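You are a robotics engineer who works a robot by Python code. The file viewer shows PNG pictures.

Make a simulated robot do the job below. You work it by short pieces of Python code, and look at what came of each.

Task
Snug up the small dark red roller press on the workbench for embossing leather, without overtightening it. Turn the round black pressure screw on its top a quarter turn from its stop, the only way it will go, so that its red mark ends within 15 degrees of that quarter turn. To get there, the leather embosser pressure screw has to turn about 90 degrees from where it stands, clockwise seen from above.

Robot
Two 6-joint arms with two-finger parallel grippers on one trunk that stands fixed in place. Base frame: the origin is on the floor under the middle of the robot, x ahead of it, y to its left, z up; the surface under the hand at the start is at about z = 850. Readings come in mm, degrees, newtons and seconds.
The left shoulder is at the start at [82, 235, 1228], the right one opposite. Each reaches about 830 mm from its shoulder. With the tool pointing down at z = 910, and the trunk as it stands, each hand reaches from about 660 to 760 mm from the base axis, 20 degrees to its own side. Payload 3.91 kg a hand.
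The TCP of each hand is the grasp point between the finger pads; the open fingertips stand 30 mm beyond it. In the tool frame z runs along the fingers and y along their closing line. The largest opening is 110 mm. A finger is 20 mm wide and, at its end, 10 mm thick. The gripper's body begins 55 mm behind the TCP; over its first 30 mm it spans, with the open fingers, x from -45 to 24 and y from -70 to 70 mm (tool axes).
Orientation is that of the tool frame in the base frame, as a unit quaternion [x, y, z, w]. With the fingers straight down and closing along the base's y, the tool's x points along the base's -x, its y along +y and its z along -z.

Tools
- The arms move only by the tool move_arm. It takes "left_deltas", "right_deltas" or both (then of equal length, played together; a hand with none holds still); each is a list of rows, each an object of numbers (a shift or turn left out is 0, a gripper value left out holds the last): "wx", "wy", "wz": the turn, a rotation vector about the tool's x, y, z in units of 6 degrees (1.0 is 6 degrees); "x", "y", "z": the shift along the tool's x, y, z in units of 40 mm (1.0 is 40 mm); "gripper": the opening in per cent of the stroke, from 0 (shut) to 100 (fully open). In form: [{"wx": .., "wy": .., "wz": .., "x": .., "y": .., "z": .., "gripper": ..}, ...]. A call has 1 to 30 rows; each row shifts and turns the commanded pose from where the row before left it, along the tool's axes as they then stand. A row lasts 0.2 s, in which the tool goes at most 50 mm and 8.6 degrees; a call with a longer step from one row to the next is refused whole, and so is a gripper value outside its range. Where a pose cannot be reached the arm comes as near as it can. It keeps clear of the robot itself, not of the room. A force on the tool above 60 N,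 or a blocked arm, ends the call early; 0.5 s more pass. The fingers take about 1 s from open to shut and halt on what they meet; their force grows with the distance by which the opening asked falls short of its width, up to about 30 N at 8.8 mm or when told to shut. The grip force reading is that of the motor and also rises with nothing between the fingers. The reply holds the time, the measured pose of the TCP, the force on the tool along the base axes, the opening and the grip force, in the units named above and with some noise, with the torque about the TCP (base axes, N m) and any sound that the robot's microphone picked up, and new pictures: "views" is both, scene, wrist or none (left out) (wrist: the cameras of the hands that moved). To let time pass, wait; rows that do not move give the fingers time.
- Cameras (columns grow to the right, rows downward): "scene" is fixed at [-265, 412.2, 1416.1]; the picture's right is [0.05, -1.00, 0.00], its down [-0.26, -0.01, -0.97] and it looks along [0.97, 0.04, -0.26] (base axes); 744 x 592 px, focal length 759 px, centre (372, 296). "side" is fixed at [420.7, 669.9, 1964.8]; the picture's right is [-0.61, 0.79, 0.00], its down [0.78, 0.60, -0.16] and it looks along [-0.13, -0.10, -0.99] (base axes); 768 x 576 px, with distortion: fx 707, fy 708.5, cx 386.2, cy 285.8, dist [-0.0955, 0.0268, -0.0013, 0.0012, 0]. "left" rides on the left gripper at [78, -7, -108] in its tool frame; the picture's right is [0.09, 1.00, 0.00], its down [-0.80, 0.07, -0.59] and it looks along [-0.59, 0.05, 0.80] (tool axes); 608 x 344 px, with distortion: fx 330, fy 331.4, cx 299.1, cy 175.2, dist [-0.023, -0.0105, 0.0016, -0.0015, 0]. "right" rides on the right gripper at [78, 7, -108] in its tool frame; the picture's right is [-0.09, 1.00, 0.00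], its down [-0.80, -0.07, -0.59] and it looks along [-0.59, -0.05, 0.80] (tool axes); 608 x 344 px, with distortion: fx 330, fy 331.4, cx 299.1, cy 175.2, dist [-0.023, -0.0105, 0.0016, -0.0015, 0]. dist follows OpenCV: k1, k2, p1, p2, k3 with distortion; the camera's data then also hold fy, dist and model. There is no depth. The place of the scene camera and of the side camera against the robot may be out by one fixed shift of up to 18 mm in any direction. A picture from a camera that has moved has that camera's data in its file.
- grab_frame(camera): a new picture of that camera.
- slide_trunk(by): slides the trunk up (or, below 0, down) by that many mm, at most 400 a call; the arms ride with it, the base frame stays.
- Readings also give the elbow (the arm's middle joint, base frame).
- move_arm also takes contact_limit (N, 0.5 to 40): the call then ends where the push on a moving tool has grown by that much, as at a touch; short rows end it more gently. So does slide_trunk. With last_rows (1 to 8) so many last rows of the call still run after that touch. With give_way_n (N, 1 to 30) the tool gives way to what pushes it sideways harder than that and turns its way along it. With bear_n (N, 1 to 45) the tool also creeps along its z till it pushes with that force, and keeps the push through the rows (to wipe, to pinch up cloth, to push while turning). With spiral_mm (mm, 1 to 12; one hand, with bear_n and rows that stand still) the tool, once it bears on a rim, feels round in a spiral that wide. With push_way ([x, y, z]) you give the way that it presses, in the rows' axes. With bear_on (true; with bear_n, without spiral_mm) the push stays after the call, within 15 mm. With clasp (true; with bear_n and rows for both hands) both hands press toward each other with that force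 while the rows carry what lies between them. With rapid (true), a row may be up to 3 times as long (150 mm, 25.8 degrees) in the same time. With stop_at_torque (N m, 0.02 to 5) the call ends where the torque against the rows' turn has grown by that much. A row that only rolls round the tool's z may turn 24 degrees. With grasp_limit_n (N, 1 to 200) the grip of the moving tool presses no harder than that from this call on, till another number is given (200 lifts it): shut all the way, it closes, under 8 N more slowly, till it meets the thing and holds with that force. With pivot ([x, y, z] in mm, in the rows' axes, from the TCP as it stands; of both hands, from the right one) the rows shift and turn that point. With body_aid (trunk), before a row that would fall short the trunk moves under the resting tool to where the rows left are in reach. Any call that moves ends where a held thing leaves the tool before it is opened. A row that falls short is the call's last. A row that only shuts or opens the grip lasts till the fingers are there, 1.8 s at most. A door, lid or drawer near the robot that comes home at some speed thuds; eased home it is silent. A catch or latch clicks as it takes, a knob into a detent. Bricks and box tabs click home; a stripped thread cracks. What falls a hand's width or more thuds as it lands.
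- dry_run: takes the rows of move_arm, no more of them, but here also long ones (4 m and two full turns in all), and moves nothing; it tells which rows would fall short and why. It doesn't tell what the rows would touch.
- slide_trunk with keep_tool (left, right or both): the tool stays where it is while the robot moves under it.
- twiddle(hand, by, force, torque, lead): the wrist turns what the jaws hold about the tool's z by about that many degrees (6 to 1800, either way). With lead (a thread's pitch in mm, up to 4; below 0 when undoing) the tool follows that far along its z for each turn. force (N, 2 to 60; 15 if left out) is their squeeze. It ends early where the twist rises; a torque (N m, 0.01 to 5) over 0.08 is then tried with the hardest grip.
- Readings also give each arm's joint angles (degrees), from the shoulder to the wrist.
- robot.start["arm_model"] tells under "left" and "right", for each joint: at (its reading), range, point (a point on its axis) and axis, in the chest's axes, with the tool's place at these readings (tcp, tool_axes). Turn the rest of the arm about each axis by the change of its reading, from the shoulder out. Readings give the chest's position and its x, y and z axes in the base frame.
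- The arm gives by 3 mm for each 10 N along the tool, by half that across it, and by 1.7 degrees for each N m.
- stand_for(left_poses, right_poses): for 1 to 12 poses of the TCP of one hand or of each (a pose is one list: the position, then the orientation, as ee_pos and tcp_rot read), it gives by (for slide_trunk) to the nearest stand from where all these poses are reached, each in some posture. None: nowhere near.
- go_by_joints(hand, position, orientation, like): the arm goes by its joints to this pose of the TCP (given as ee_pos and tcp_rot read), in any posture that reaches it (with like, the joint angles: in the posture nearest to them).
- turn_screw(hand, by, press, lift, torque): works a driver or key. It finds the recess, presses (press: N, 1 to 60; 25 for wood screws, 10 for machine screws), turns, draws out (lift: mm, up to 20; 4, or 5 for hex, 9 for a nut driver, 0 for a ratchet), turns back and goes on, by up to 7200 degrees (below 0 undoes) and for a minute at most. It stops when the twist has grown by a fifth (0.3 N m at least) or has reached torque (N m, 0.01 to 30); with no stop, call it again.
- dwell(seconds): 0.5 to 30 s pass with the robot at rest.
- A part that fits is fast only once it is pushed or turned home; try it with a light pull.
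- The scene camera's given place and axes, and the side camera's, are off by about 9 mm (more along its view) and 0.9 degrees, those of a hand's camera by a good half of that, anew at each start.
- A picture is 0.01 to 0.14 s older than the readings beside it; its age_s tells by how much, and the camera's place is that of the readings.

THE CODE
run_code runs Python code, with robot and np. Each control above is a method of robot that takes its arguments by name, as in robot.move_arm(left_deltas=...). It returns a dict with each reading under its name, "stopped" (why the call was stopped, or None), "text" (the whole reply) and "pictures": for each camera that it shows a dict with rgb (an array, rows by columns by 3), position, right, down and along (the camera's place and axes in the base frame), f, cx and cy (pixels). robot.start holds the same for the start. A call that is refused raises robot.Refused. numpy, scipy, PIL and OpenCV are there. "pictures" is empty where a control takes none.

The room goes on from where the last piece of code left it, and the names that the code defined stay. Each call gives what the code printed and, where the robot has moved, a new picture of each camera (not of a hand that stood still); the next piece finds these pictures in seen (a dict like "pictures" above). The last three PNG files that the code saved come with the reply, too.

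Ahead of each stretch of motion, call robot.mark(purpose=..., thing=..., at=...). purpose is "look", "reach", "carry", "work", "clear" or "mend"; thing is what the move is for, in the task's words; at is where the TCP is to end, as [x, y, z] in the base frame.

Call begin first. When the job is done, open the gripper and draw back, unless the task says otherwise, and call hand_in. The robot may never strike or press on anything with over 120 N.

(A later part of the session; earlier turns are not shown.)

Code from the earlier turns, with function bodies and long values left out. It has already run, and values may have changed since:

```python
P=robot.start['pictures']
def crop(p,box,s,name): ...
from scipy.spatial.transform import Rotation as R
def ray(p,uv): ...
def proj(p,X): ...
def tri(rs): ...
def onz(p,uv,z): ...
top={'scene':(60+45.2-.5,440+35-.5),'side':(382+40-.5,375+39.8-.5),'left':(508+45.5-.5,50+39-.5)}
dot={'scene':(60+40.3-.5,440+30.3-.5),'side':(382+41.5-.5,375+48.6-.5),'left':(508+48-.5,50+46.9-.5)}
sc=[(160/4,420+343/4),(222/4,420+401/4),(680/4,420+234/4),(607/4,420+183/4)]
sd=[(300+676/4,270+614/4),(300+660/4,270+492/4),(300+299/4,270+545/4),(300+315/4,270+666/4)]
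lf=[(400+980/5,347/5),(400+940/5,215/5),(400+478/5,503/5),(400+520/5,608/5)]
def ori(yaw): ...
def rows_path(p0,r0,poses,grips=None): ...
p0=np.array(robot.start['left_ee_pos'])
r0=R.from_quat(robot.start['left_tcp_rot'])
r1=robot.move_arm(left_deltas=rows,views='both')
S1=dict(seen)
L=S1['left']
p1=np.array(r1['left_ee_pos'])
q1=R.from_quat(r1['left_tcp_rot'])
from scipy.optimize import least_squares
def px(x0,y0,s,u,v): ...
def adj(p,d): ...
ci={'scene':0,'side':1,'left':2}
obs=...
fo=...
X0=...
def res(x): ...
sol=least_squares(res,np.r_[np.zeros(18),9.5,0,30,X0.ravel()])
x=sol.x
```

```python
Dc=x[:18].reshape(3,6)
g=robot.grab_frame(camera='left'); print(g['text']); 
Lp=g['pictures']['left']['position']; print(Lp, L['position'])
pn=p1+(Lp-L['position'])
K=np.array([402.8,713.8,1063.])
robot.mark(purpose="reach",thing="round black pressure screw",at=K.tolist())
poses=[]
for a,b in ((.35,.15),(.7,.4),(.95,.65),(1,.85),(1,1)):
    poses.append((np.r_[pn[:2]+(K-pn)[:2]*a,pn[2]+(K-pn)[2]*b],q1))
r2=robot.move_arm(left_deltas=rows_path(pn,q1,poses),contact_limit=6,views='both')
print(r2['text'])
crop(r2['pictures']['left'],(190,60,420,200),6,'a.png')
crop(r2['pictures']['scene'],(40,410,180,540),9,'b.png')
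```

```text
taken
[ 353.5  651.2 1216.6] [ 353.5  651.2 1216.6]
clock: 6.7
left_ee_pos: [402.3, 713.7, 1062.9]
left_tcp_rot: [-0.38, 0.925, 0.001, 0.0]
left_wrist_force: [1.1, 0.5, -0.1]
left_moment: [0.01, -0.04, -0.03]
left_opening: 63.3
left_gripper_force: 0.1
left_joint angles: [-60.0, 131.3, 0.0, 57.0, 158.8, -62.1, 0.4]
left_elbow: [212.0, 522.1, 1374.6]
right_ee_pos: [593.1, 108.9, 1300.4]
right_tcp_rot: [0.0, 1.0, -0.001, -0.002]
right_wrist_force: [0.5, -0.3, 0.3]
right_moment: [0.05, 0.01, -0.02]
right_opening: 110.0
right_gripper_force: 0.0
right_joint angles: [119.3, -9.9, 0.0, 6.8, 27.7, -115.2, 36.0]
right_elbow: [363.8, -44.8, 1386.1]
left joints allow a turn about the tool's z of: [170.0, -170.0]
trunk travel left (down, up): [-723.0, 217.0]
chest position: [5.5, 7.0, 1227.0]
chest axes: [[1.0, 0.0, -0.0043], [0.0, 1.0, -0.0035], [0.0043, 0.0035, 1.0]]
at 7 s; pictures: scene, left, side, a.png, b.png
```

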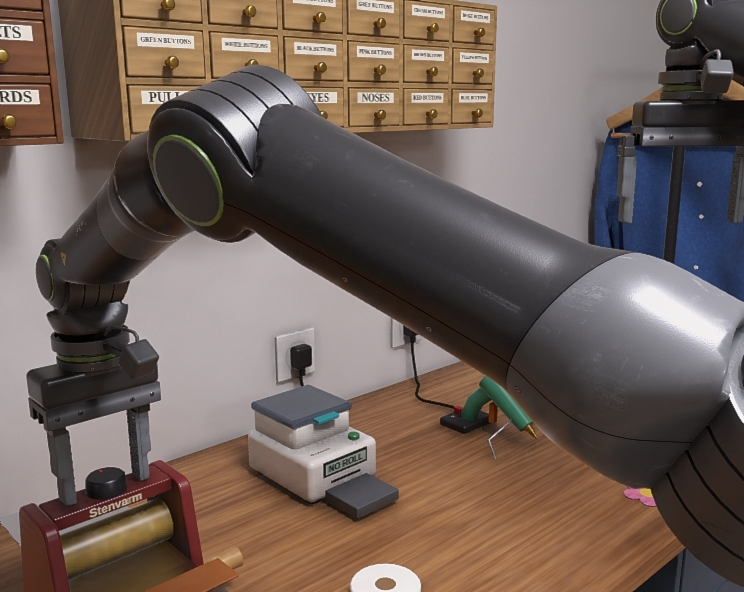

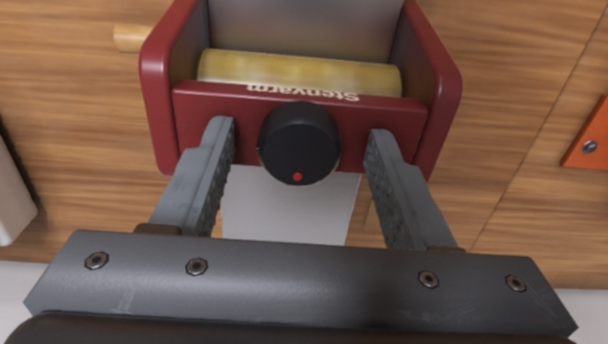

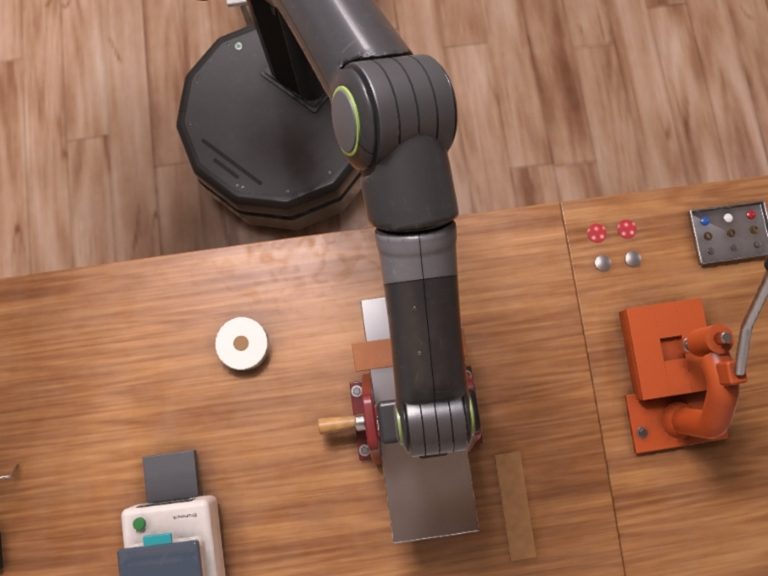

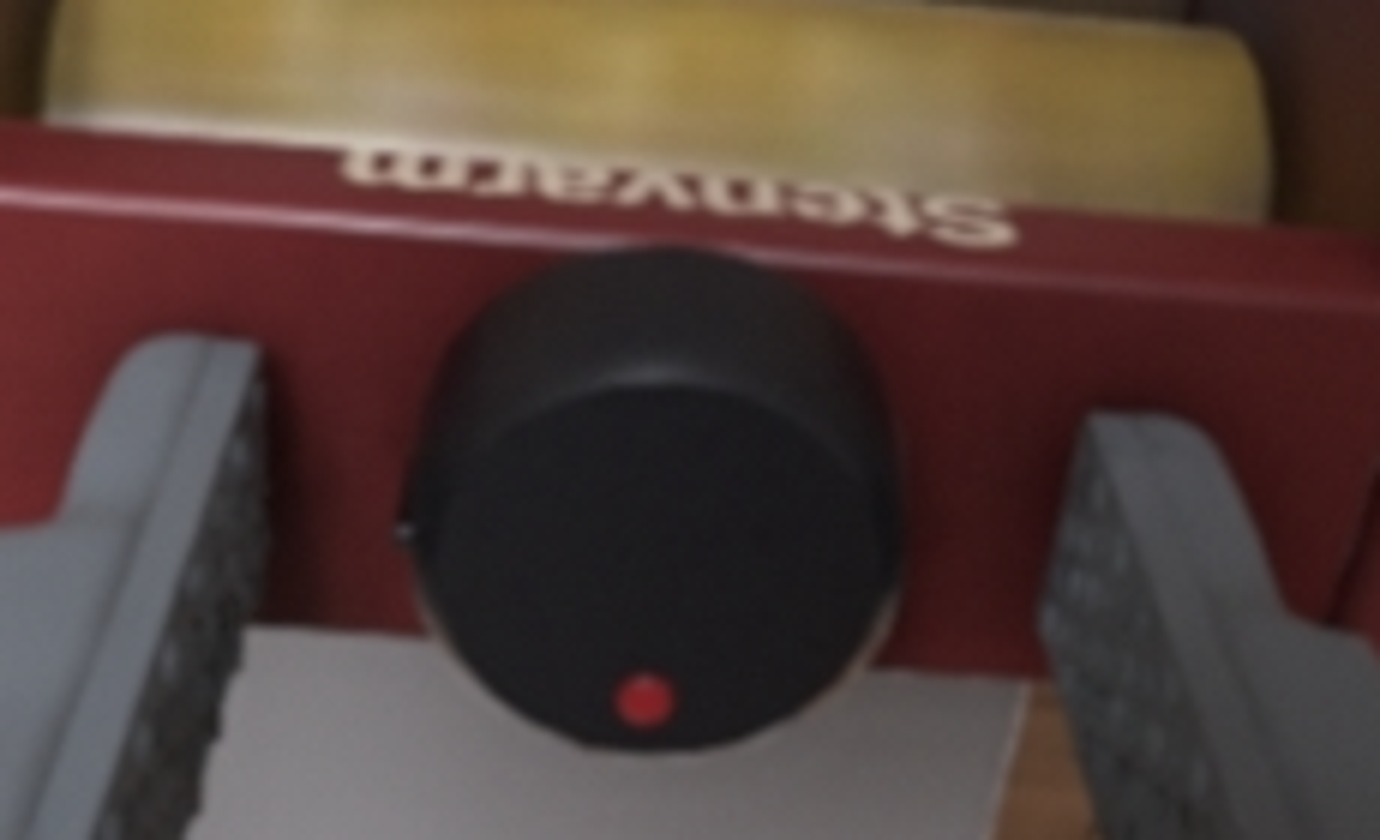

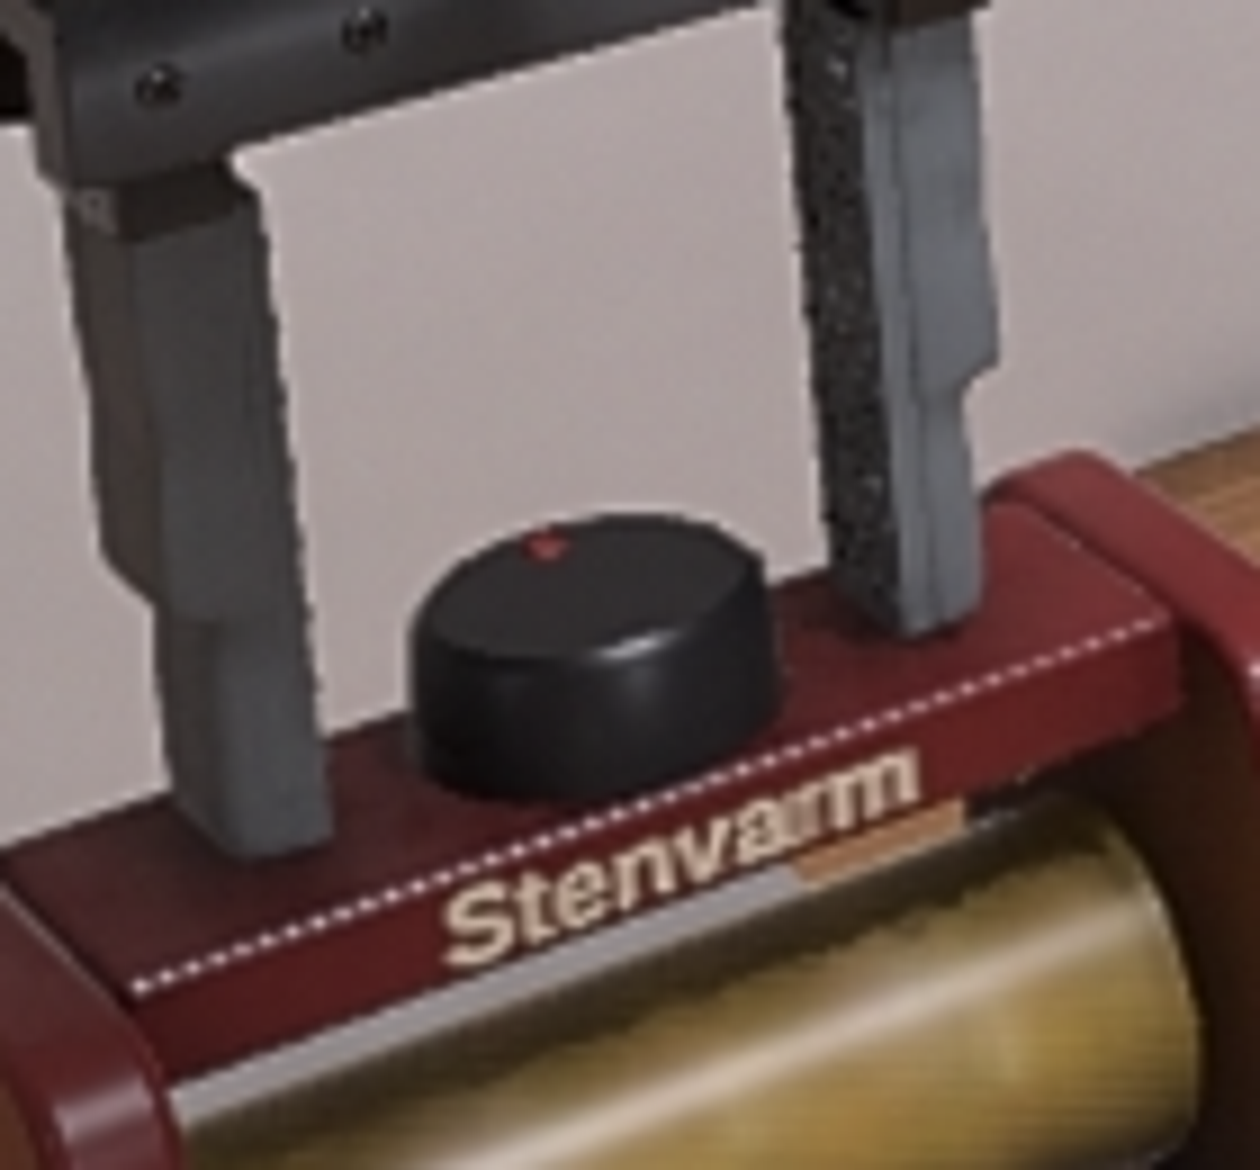

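```python
L2=adj(r2['pictures']['left'],Dc[2])
print(onz(L2,px(190,60,6,645,700),1048.2),onz(L2,px(190,60,6,655,575),1047.5))
robot.mark(purpose="reach",thing="round black pressure screw",at=K.tolist())
r3=robot.move_arm(left_deltas=[{'gripper':0}],views='both')
print(r3['text'])
crop(r3['pictures']['left'],(190,60,420,200),6,'a.png')
```

```text
[ 410.5   720.97 1048.2 ] [ 403.01  713.14 1047.5 ]
clock: 7.9
left_ee_pos: [403.2, 713.7, 1061.9]
left_tcp_rot: [-0.383, 0.924, -0.001, -0.001]
left_wrist_force: [0.7, -1.8, 0.1]
left_mean force: [0.74, -0.58, 0.46]
left_moment: [0.04, -0.03, -0.02]
left_opening: 39.8
left_gripper_force: 29.8
left_joint angles: [-60.5, 131.6, 0.0, 56.5, 159.6, -62.4, 0.3]
left_elbow: [213.7, 518.6, 1371.3]
right_ee_pos: [593.0, 108.8, 1300.5]
right_tcp_rot: [0.0, 1.0, -0.001, -0.001]
right_wrist_force: [-0.9, -0.5, -0.3]
right_mean force: [-0.02, -0.18, 0.17]
right_moment: [-0.03, -0.02, -0.02]
right_opening: 110.0
right_gripper_force: 0.0
right_joint angles: [119.3, -10.0, 0.0, 6.9, 27.7, -115.2, 36.0]
right_elbow: [363.8, -44.8, 1386.1]
left joints allow a turn about the tool's z of: [170.0, -170.0]
trunk travel left (down, up): [-723.0, 217.0]
chest position: [5.6, 6.7, 1226.9]
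chest axes: [[1.0, -0.0001, -0.0044], [0.0001, 1.0, -0.0032], [0.0044, 0.0032, 1.0]]
at 8 s; pictures: scene, left, side, a.png
```

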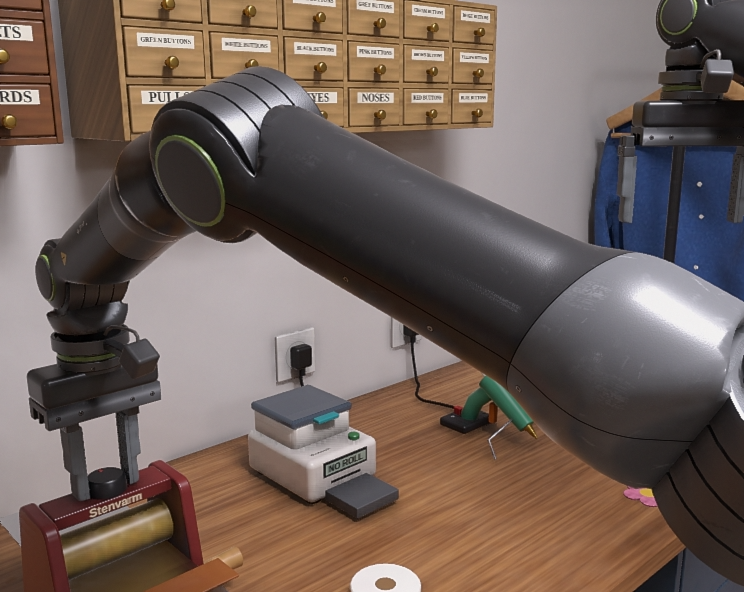

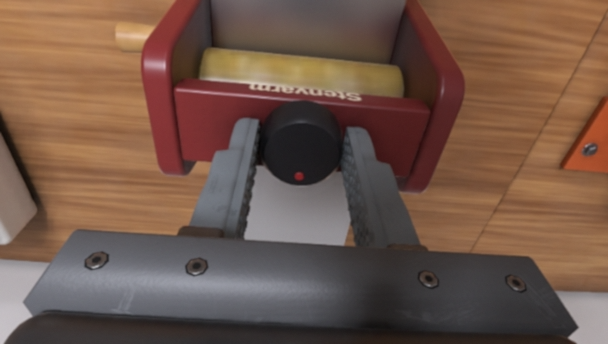

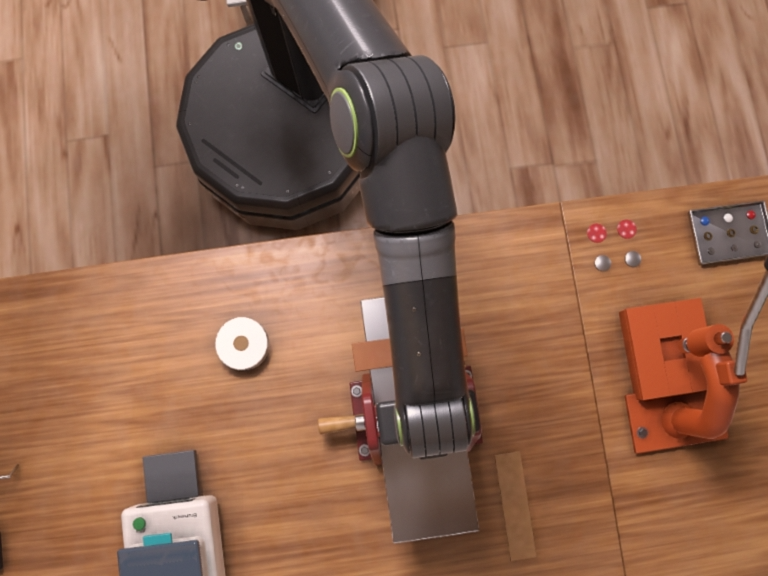

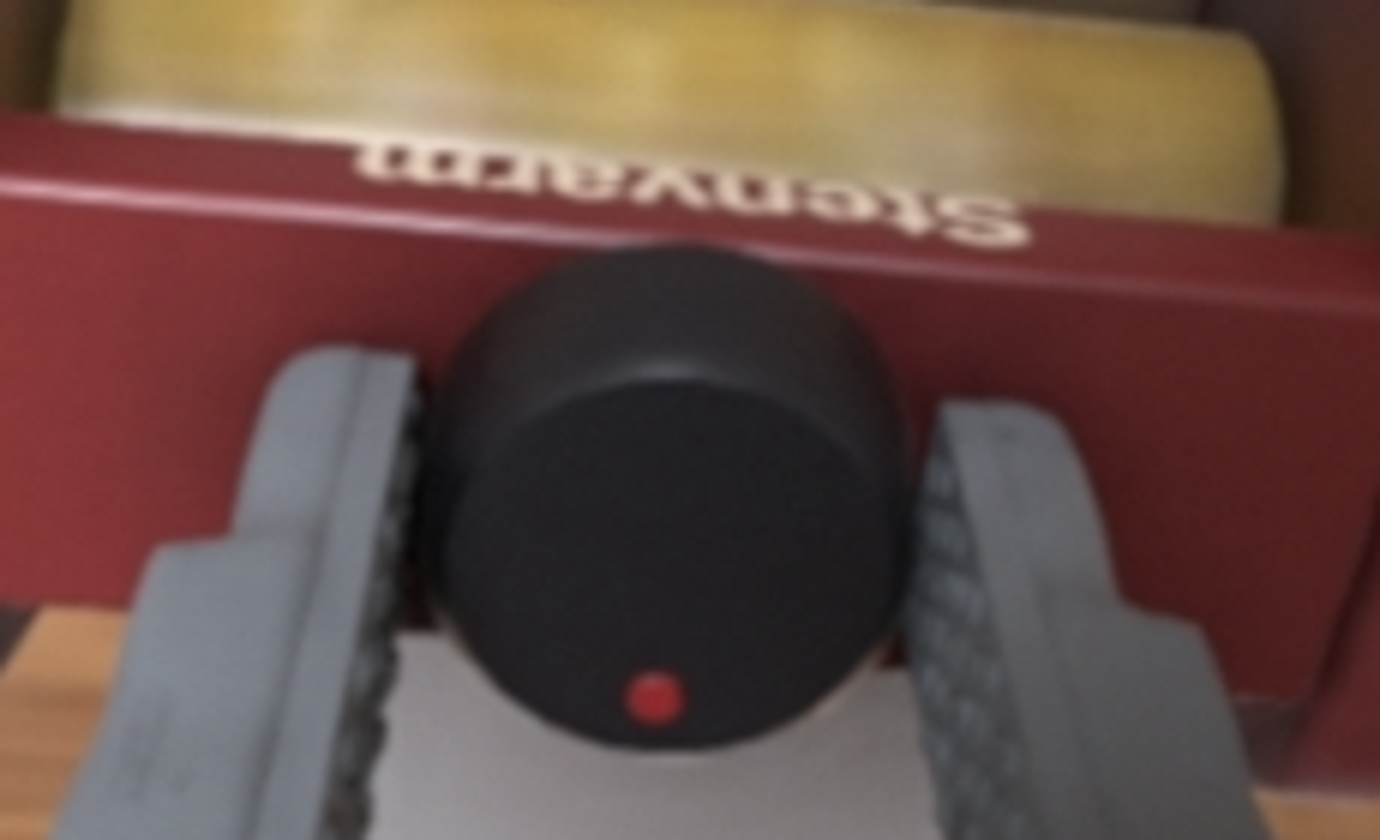

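```python
robot.mark(purpose="work",thing="round black pressure screw",at=K.tolist())
w=[.5]+[1.0]*14+[.5]
r4=robot.move_arm(left_deltas=[{'wz':a} for a in w],stop_at_torque=0.7,views='both')
print(r4['text'])
crop(r4['pictures']['left'],(190,60,420,200),6,'a.png')
crop(r4['pictures']['scene'],(40,410,180,540),9,'b.png')
```

```text
clock: 11.4
left_ee_pos: [403.6, 713.3, 1062.8]
left_tcp_rot: [0.383, 0.924, -0.002, 0.0]
left_wrist_force: [1.4, -2.5, 0.7]
left_moment: [0.03, -0.01, 0.0]
left_opening: 39.8
left_gripper_force: 30.1
left_joint angles: [-60.3, 131.6, 0.0, 56.8, 159.3, -62.3, -89.6]
left_elbow: [214.0, 518.5, 1375.9]
right_ee_pos: [592.9, 109.0, 1300.4]
right_tcp_rot: [0.0, 1.0, -0.001, -0.002]
right_wrist_force: [-0.5, 0.0, 0.9]
right_moment: [0.0, 0.0, -0.03]
right_opening: 110.0
right_gripper_force: 0.0
right_joint angles: [119.2, -10.0, 0.0, 7.0, 27.7, -115.3, 36.1]
right_elbow: [366.2, -46.0, 1384.6]
left joints allow a turn about the tool's z of: [80.0, -260.0]
trunk travel left (down, up): [-723.0, 217.0]
chest position: [5.6, 6.6, 1227.0]
chest axes: [[1.0, 0.0, -0.0044], [0.0, 1.0, -0.003], [0.0044, 0.003, 1.0]]
at 11 s; pictures: scene, left, side, a.png, b.png
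```

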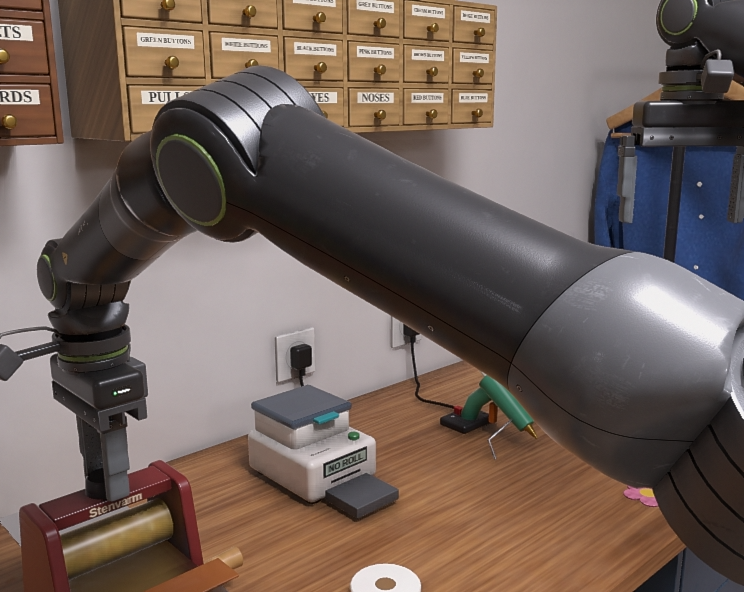

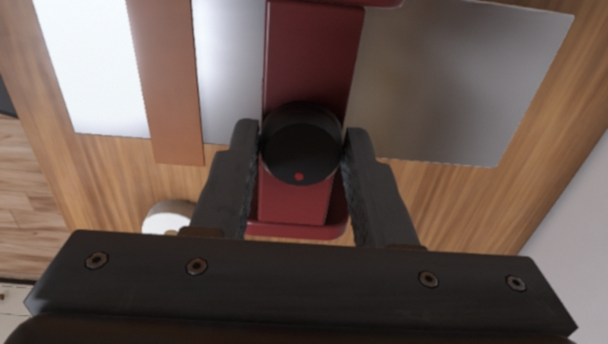

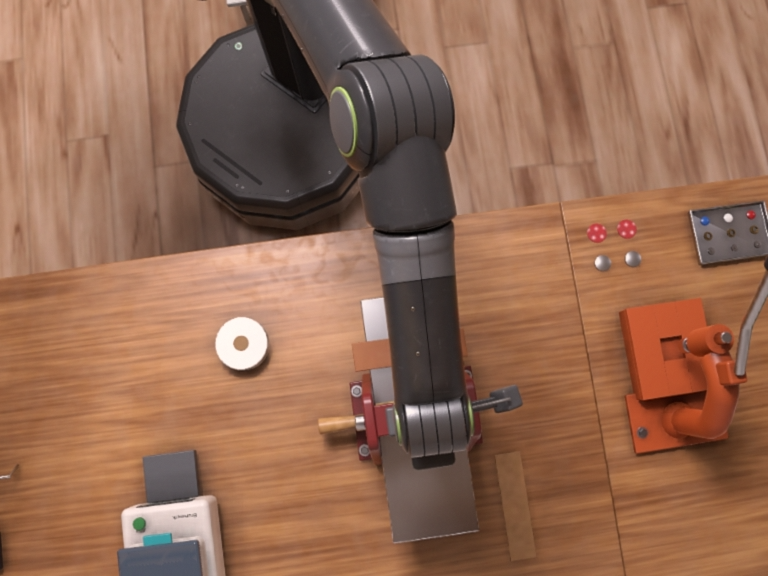

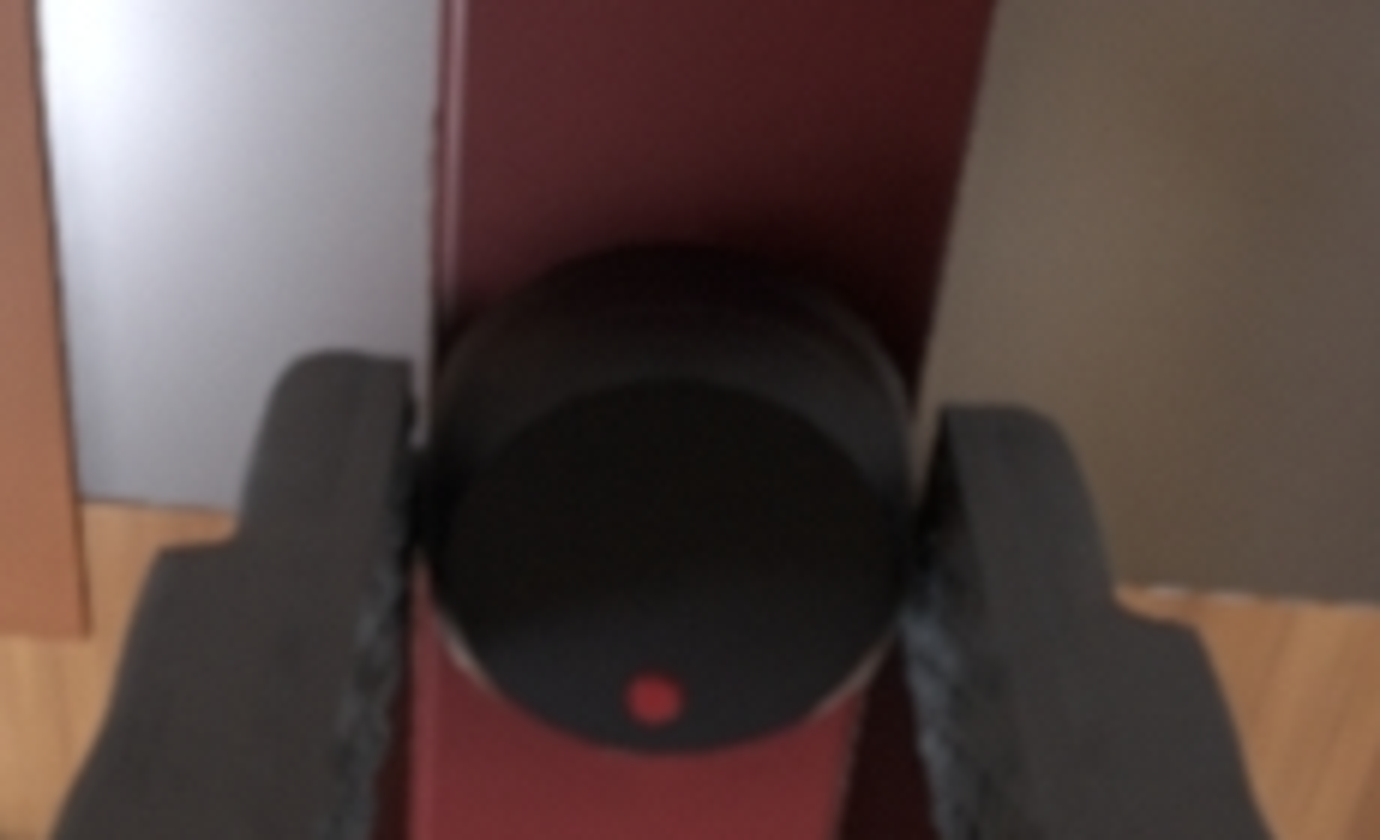

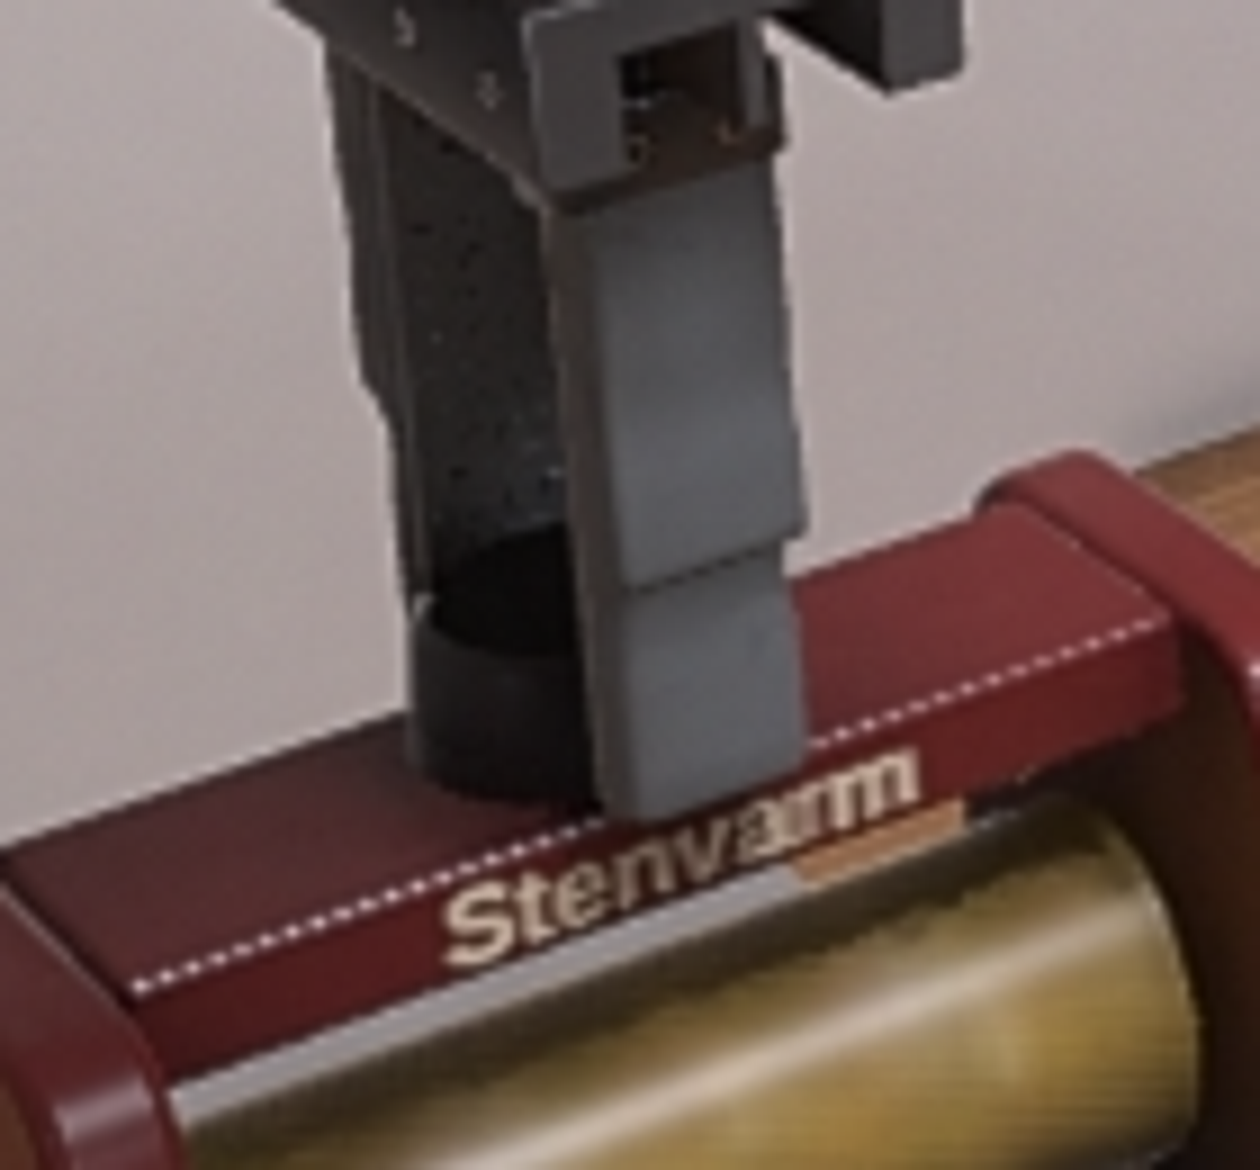

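```python
p4=np.array(r4['left_ee_pos']);q4=R.from_quat(r4['left_tcp_rot'])
end=np.array([365,635,1200.]); c=p4+[0,0,115]
poses=[(p4,q4)];N=9
for i in range(1,N+1):
    u=i/N;s=3*u*u-2*u**3
    poses.append(((1-s)**2*p4+2*s*(1-s)*c+s*s*end,q4))
rows=rows_path(p4,q4,poses,[85]*len(poses)); rows[0]={'gripper':85}
d=robot.dry_run(left_deltas=rows)['text'];print(d)
if 'every row is in reach' in d:
    robot.mark(purpose="clear",thing="round black pressure screw",at=end.tolist())
    r5=robot.move_arm(left_deltas=rows,views='both');print(r5['text'])
    crop(r5['pictures']['scene'],(60,440,160,520),10,'a.png')
    crop(robot.grab_frame(camera='side')['pictures']['side'],(382,375,462,455),10,'b.png')
```

```text
left hand would fall short: row 8, 9, 10 (row 8: the arm can't take that pose from this posture; short by 7.0 mm and 0.0 degrees; the last pose is in reach with the trunk moved by -50.0 mm; with body_aid the robot looks for a place from which the rows are in reach)
at 11 s; pictures: scene, side
```

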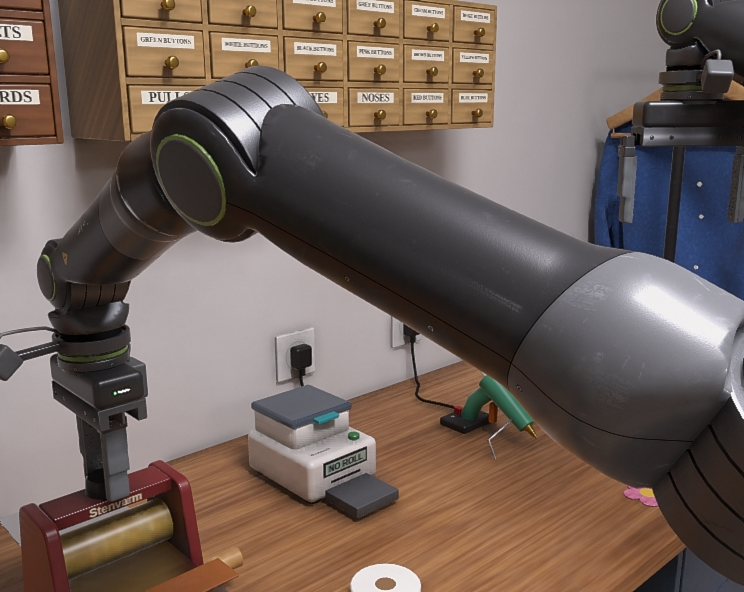

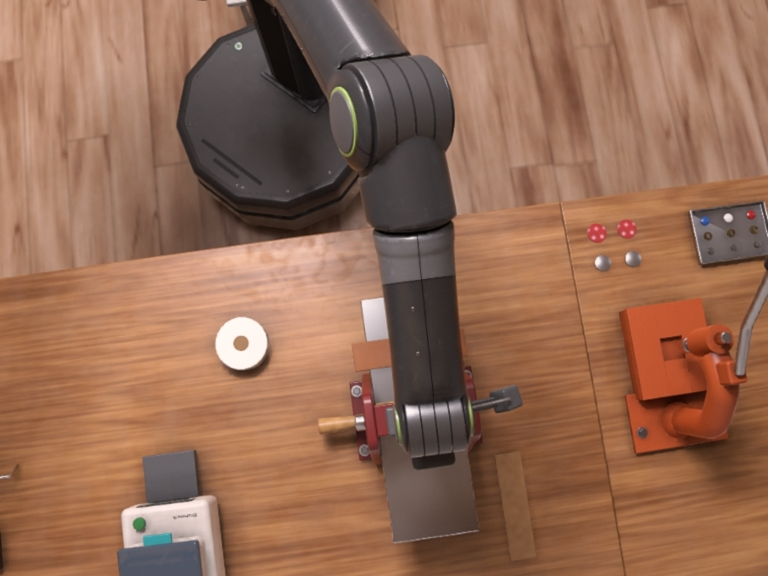

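```python
ok=False
for end in ([393,630,1215.],[400,660,1200.],[403,700,1190.]):
    end=np.array(end); poses=[(p4,q4)]
    for i in range(1,N+1):
        u=i/N;s=3*u*u-2*u**3
        poses.append(((1-s)**2*p4+2*s*(1-s)*c+s*s*end,q4))
    rows=rows_path(p4,q4,poses,[85]*len(poses)); rows[0]={'gripper':85}
    d=robot.dry_run(left_deltas=rows)['text'];print(end,d)
    if 'every row is in reach' in d: ok=True;break
if ok:
    robot.mark(purpose="clear",thing="round black pressure screw",at=end.tolist())
    r5=robot.move_arm(left_deltas=rows,views='both');print(r5['text'])
    crop(r5['pictures']['scene'],(60,440,160,520),10,'a.png')
    crop(robot.grab_frame(camera='side')['pictures']['side'],(382,375,462,455),10,'b.png')
```

```text
[ 393.  630. 1215.] every row is in reach
clock: 15.3
left_ee_pos: [391.5, 629.7, 1214.4]
left_tcp_rot: [0.382, 0.924, -0.001, -0.001]
left_wrist_force: [0.1, -0.9, -0.5]
left_moment: [-0.02, 0.02, 0.0]
left_opening: 93.5
left_gripper_force: 0.0
left_joint angles: [-7.3, 119.6, 0.0, 76.1, 120.4, -89.7, -58.7]
left_elbow: [109.2, 537.7, 1395.6]
right_ee_pos: [592.6, 108.9, 1300.2]
right_tcp_rot: [0.0, 1.0, -0.001, -0.001]
right_wrist_force: [-0.6, 0.2, 0.7]
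right_moment: [0.01, -0.03, 0.03]
right_opening: 110.0
right_gripper_force: 0.0
right_joint angles: [119.1, -10.0, 0.0, 7.1, 27.7, -115.3, 36.1]
right_elbow: [366.2, -46.0, 1384.6]
left joints allow a turn about the tool's z of: [110.0, -230.0]
trunk travel left (down, up): [-723.0, 217.0]
chest position: [5.0, 2.7, 1228.5]
chest axes: [[1.0, 0.0, -0.0038], [0.0, 1.0, -0.0033], [0.0038, 0.0033, 1.0]]
at 15 s; pictures: scene, left, side, a.png, b.png
```

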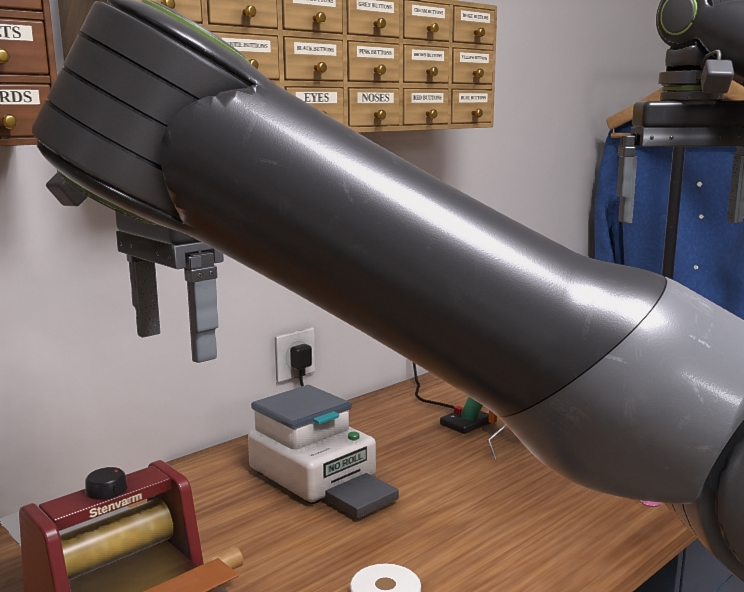

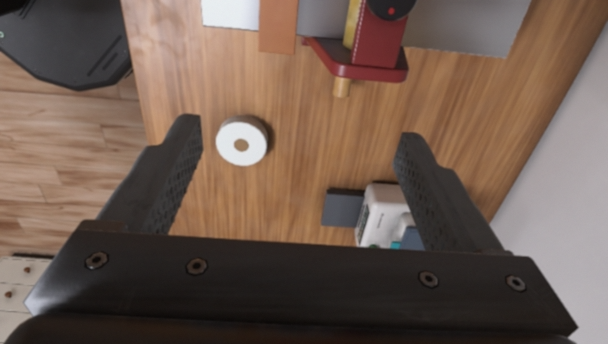

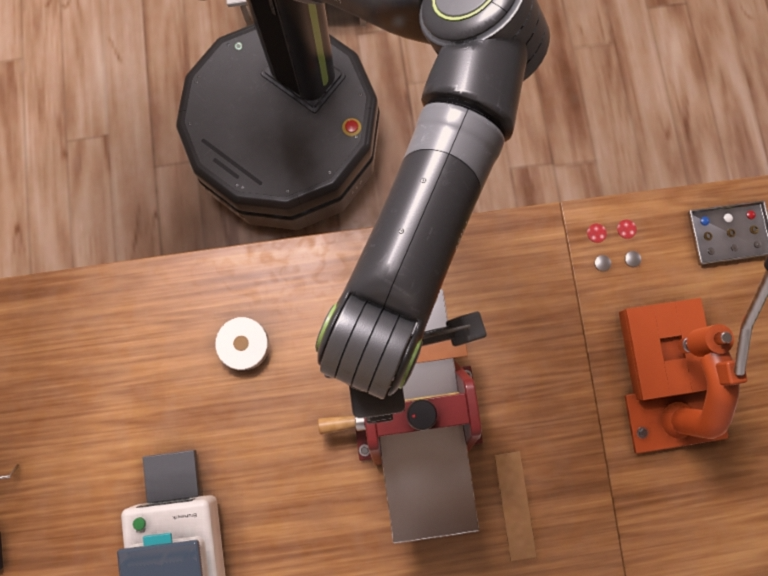

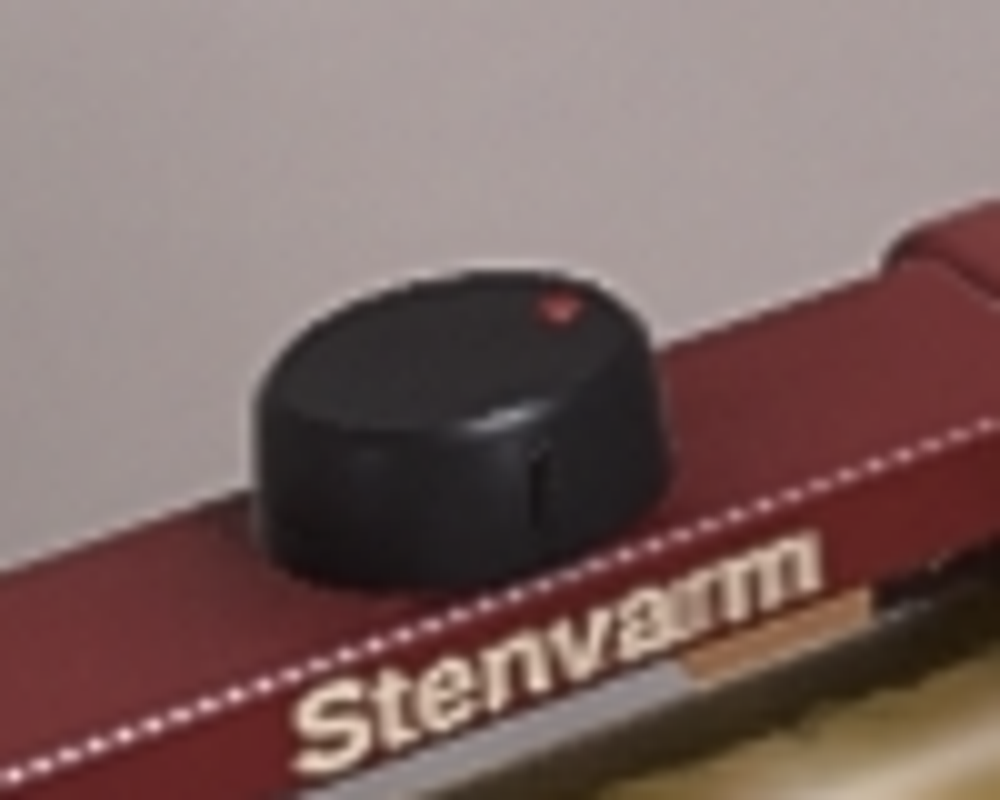

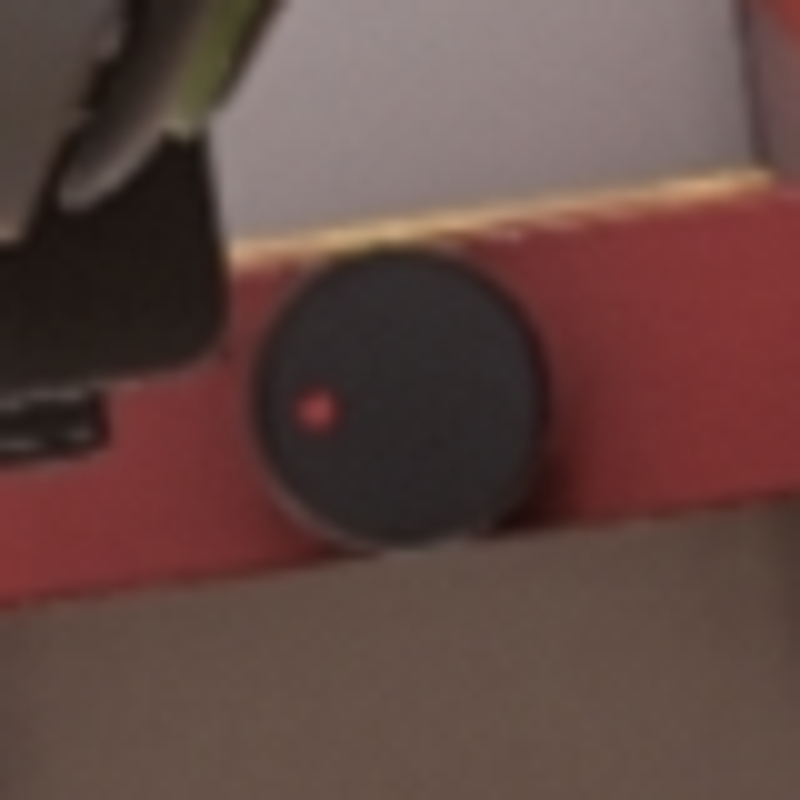

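Request:
hand_in()

```text
Handed in.
```

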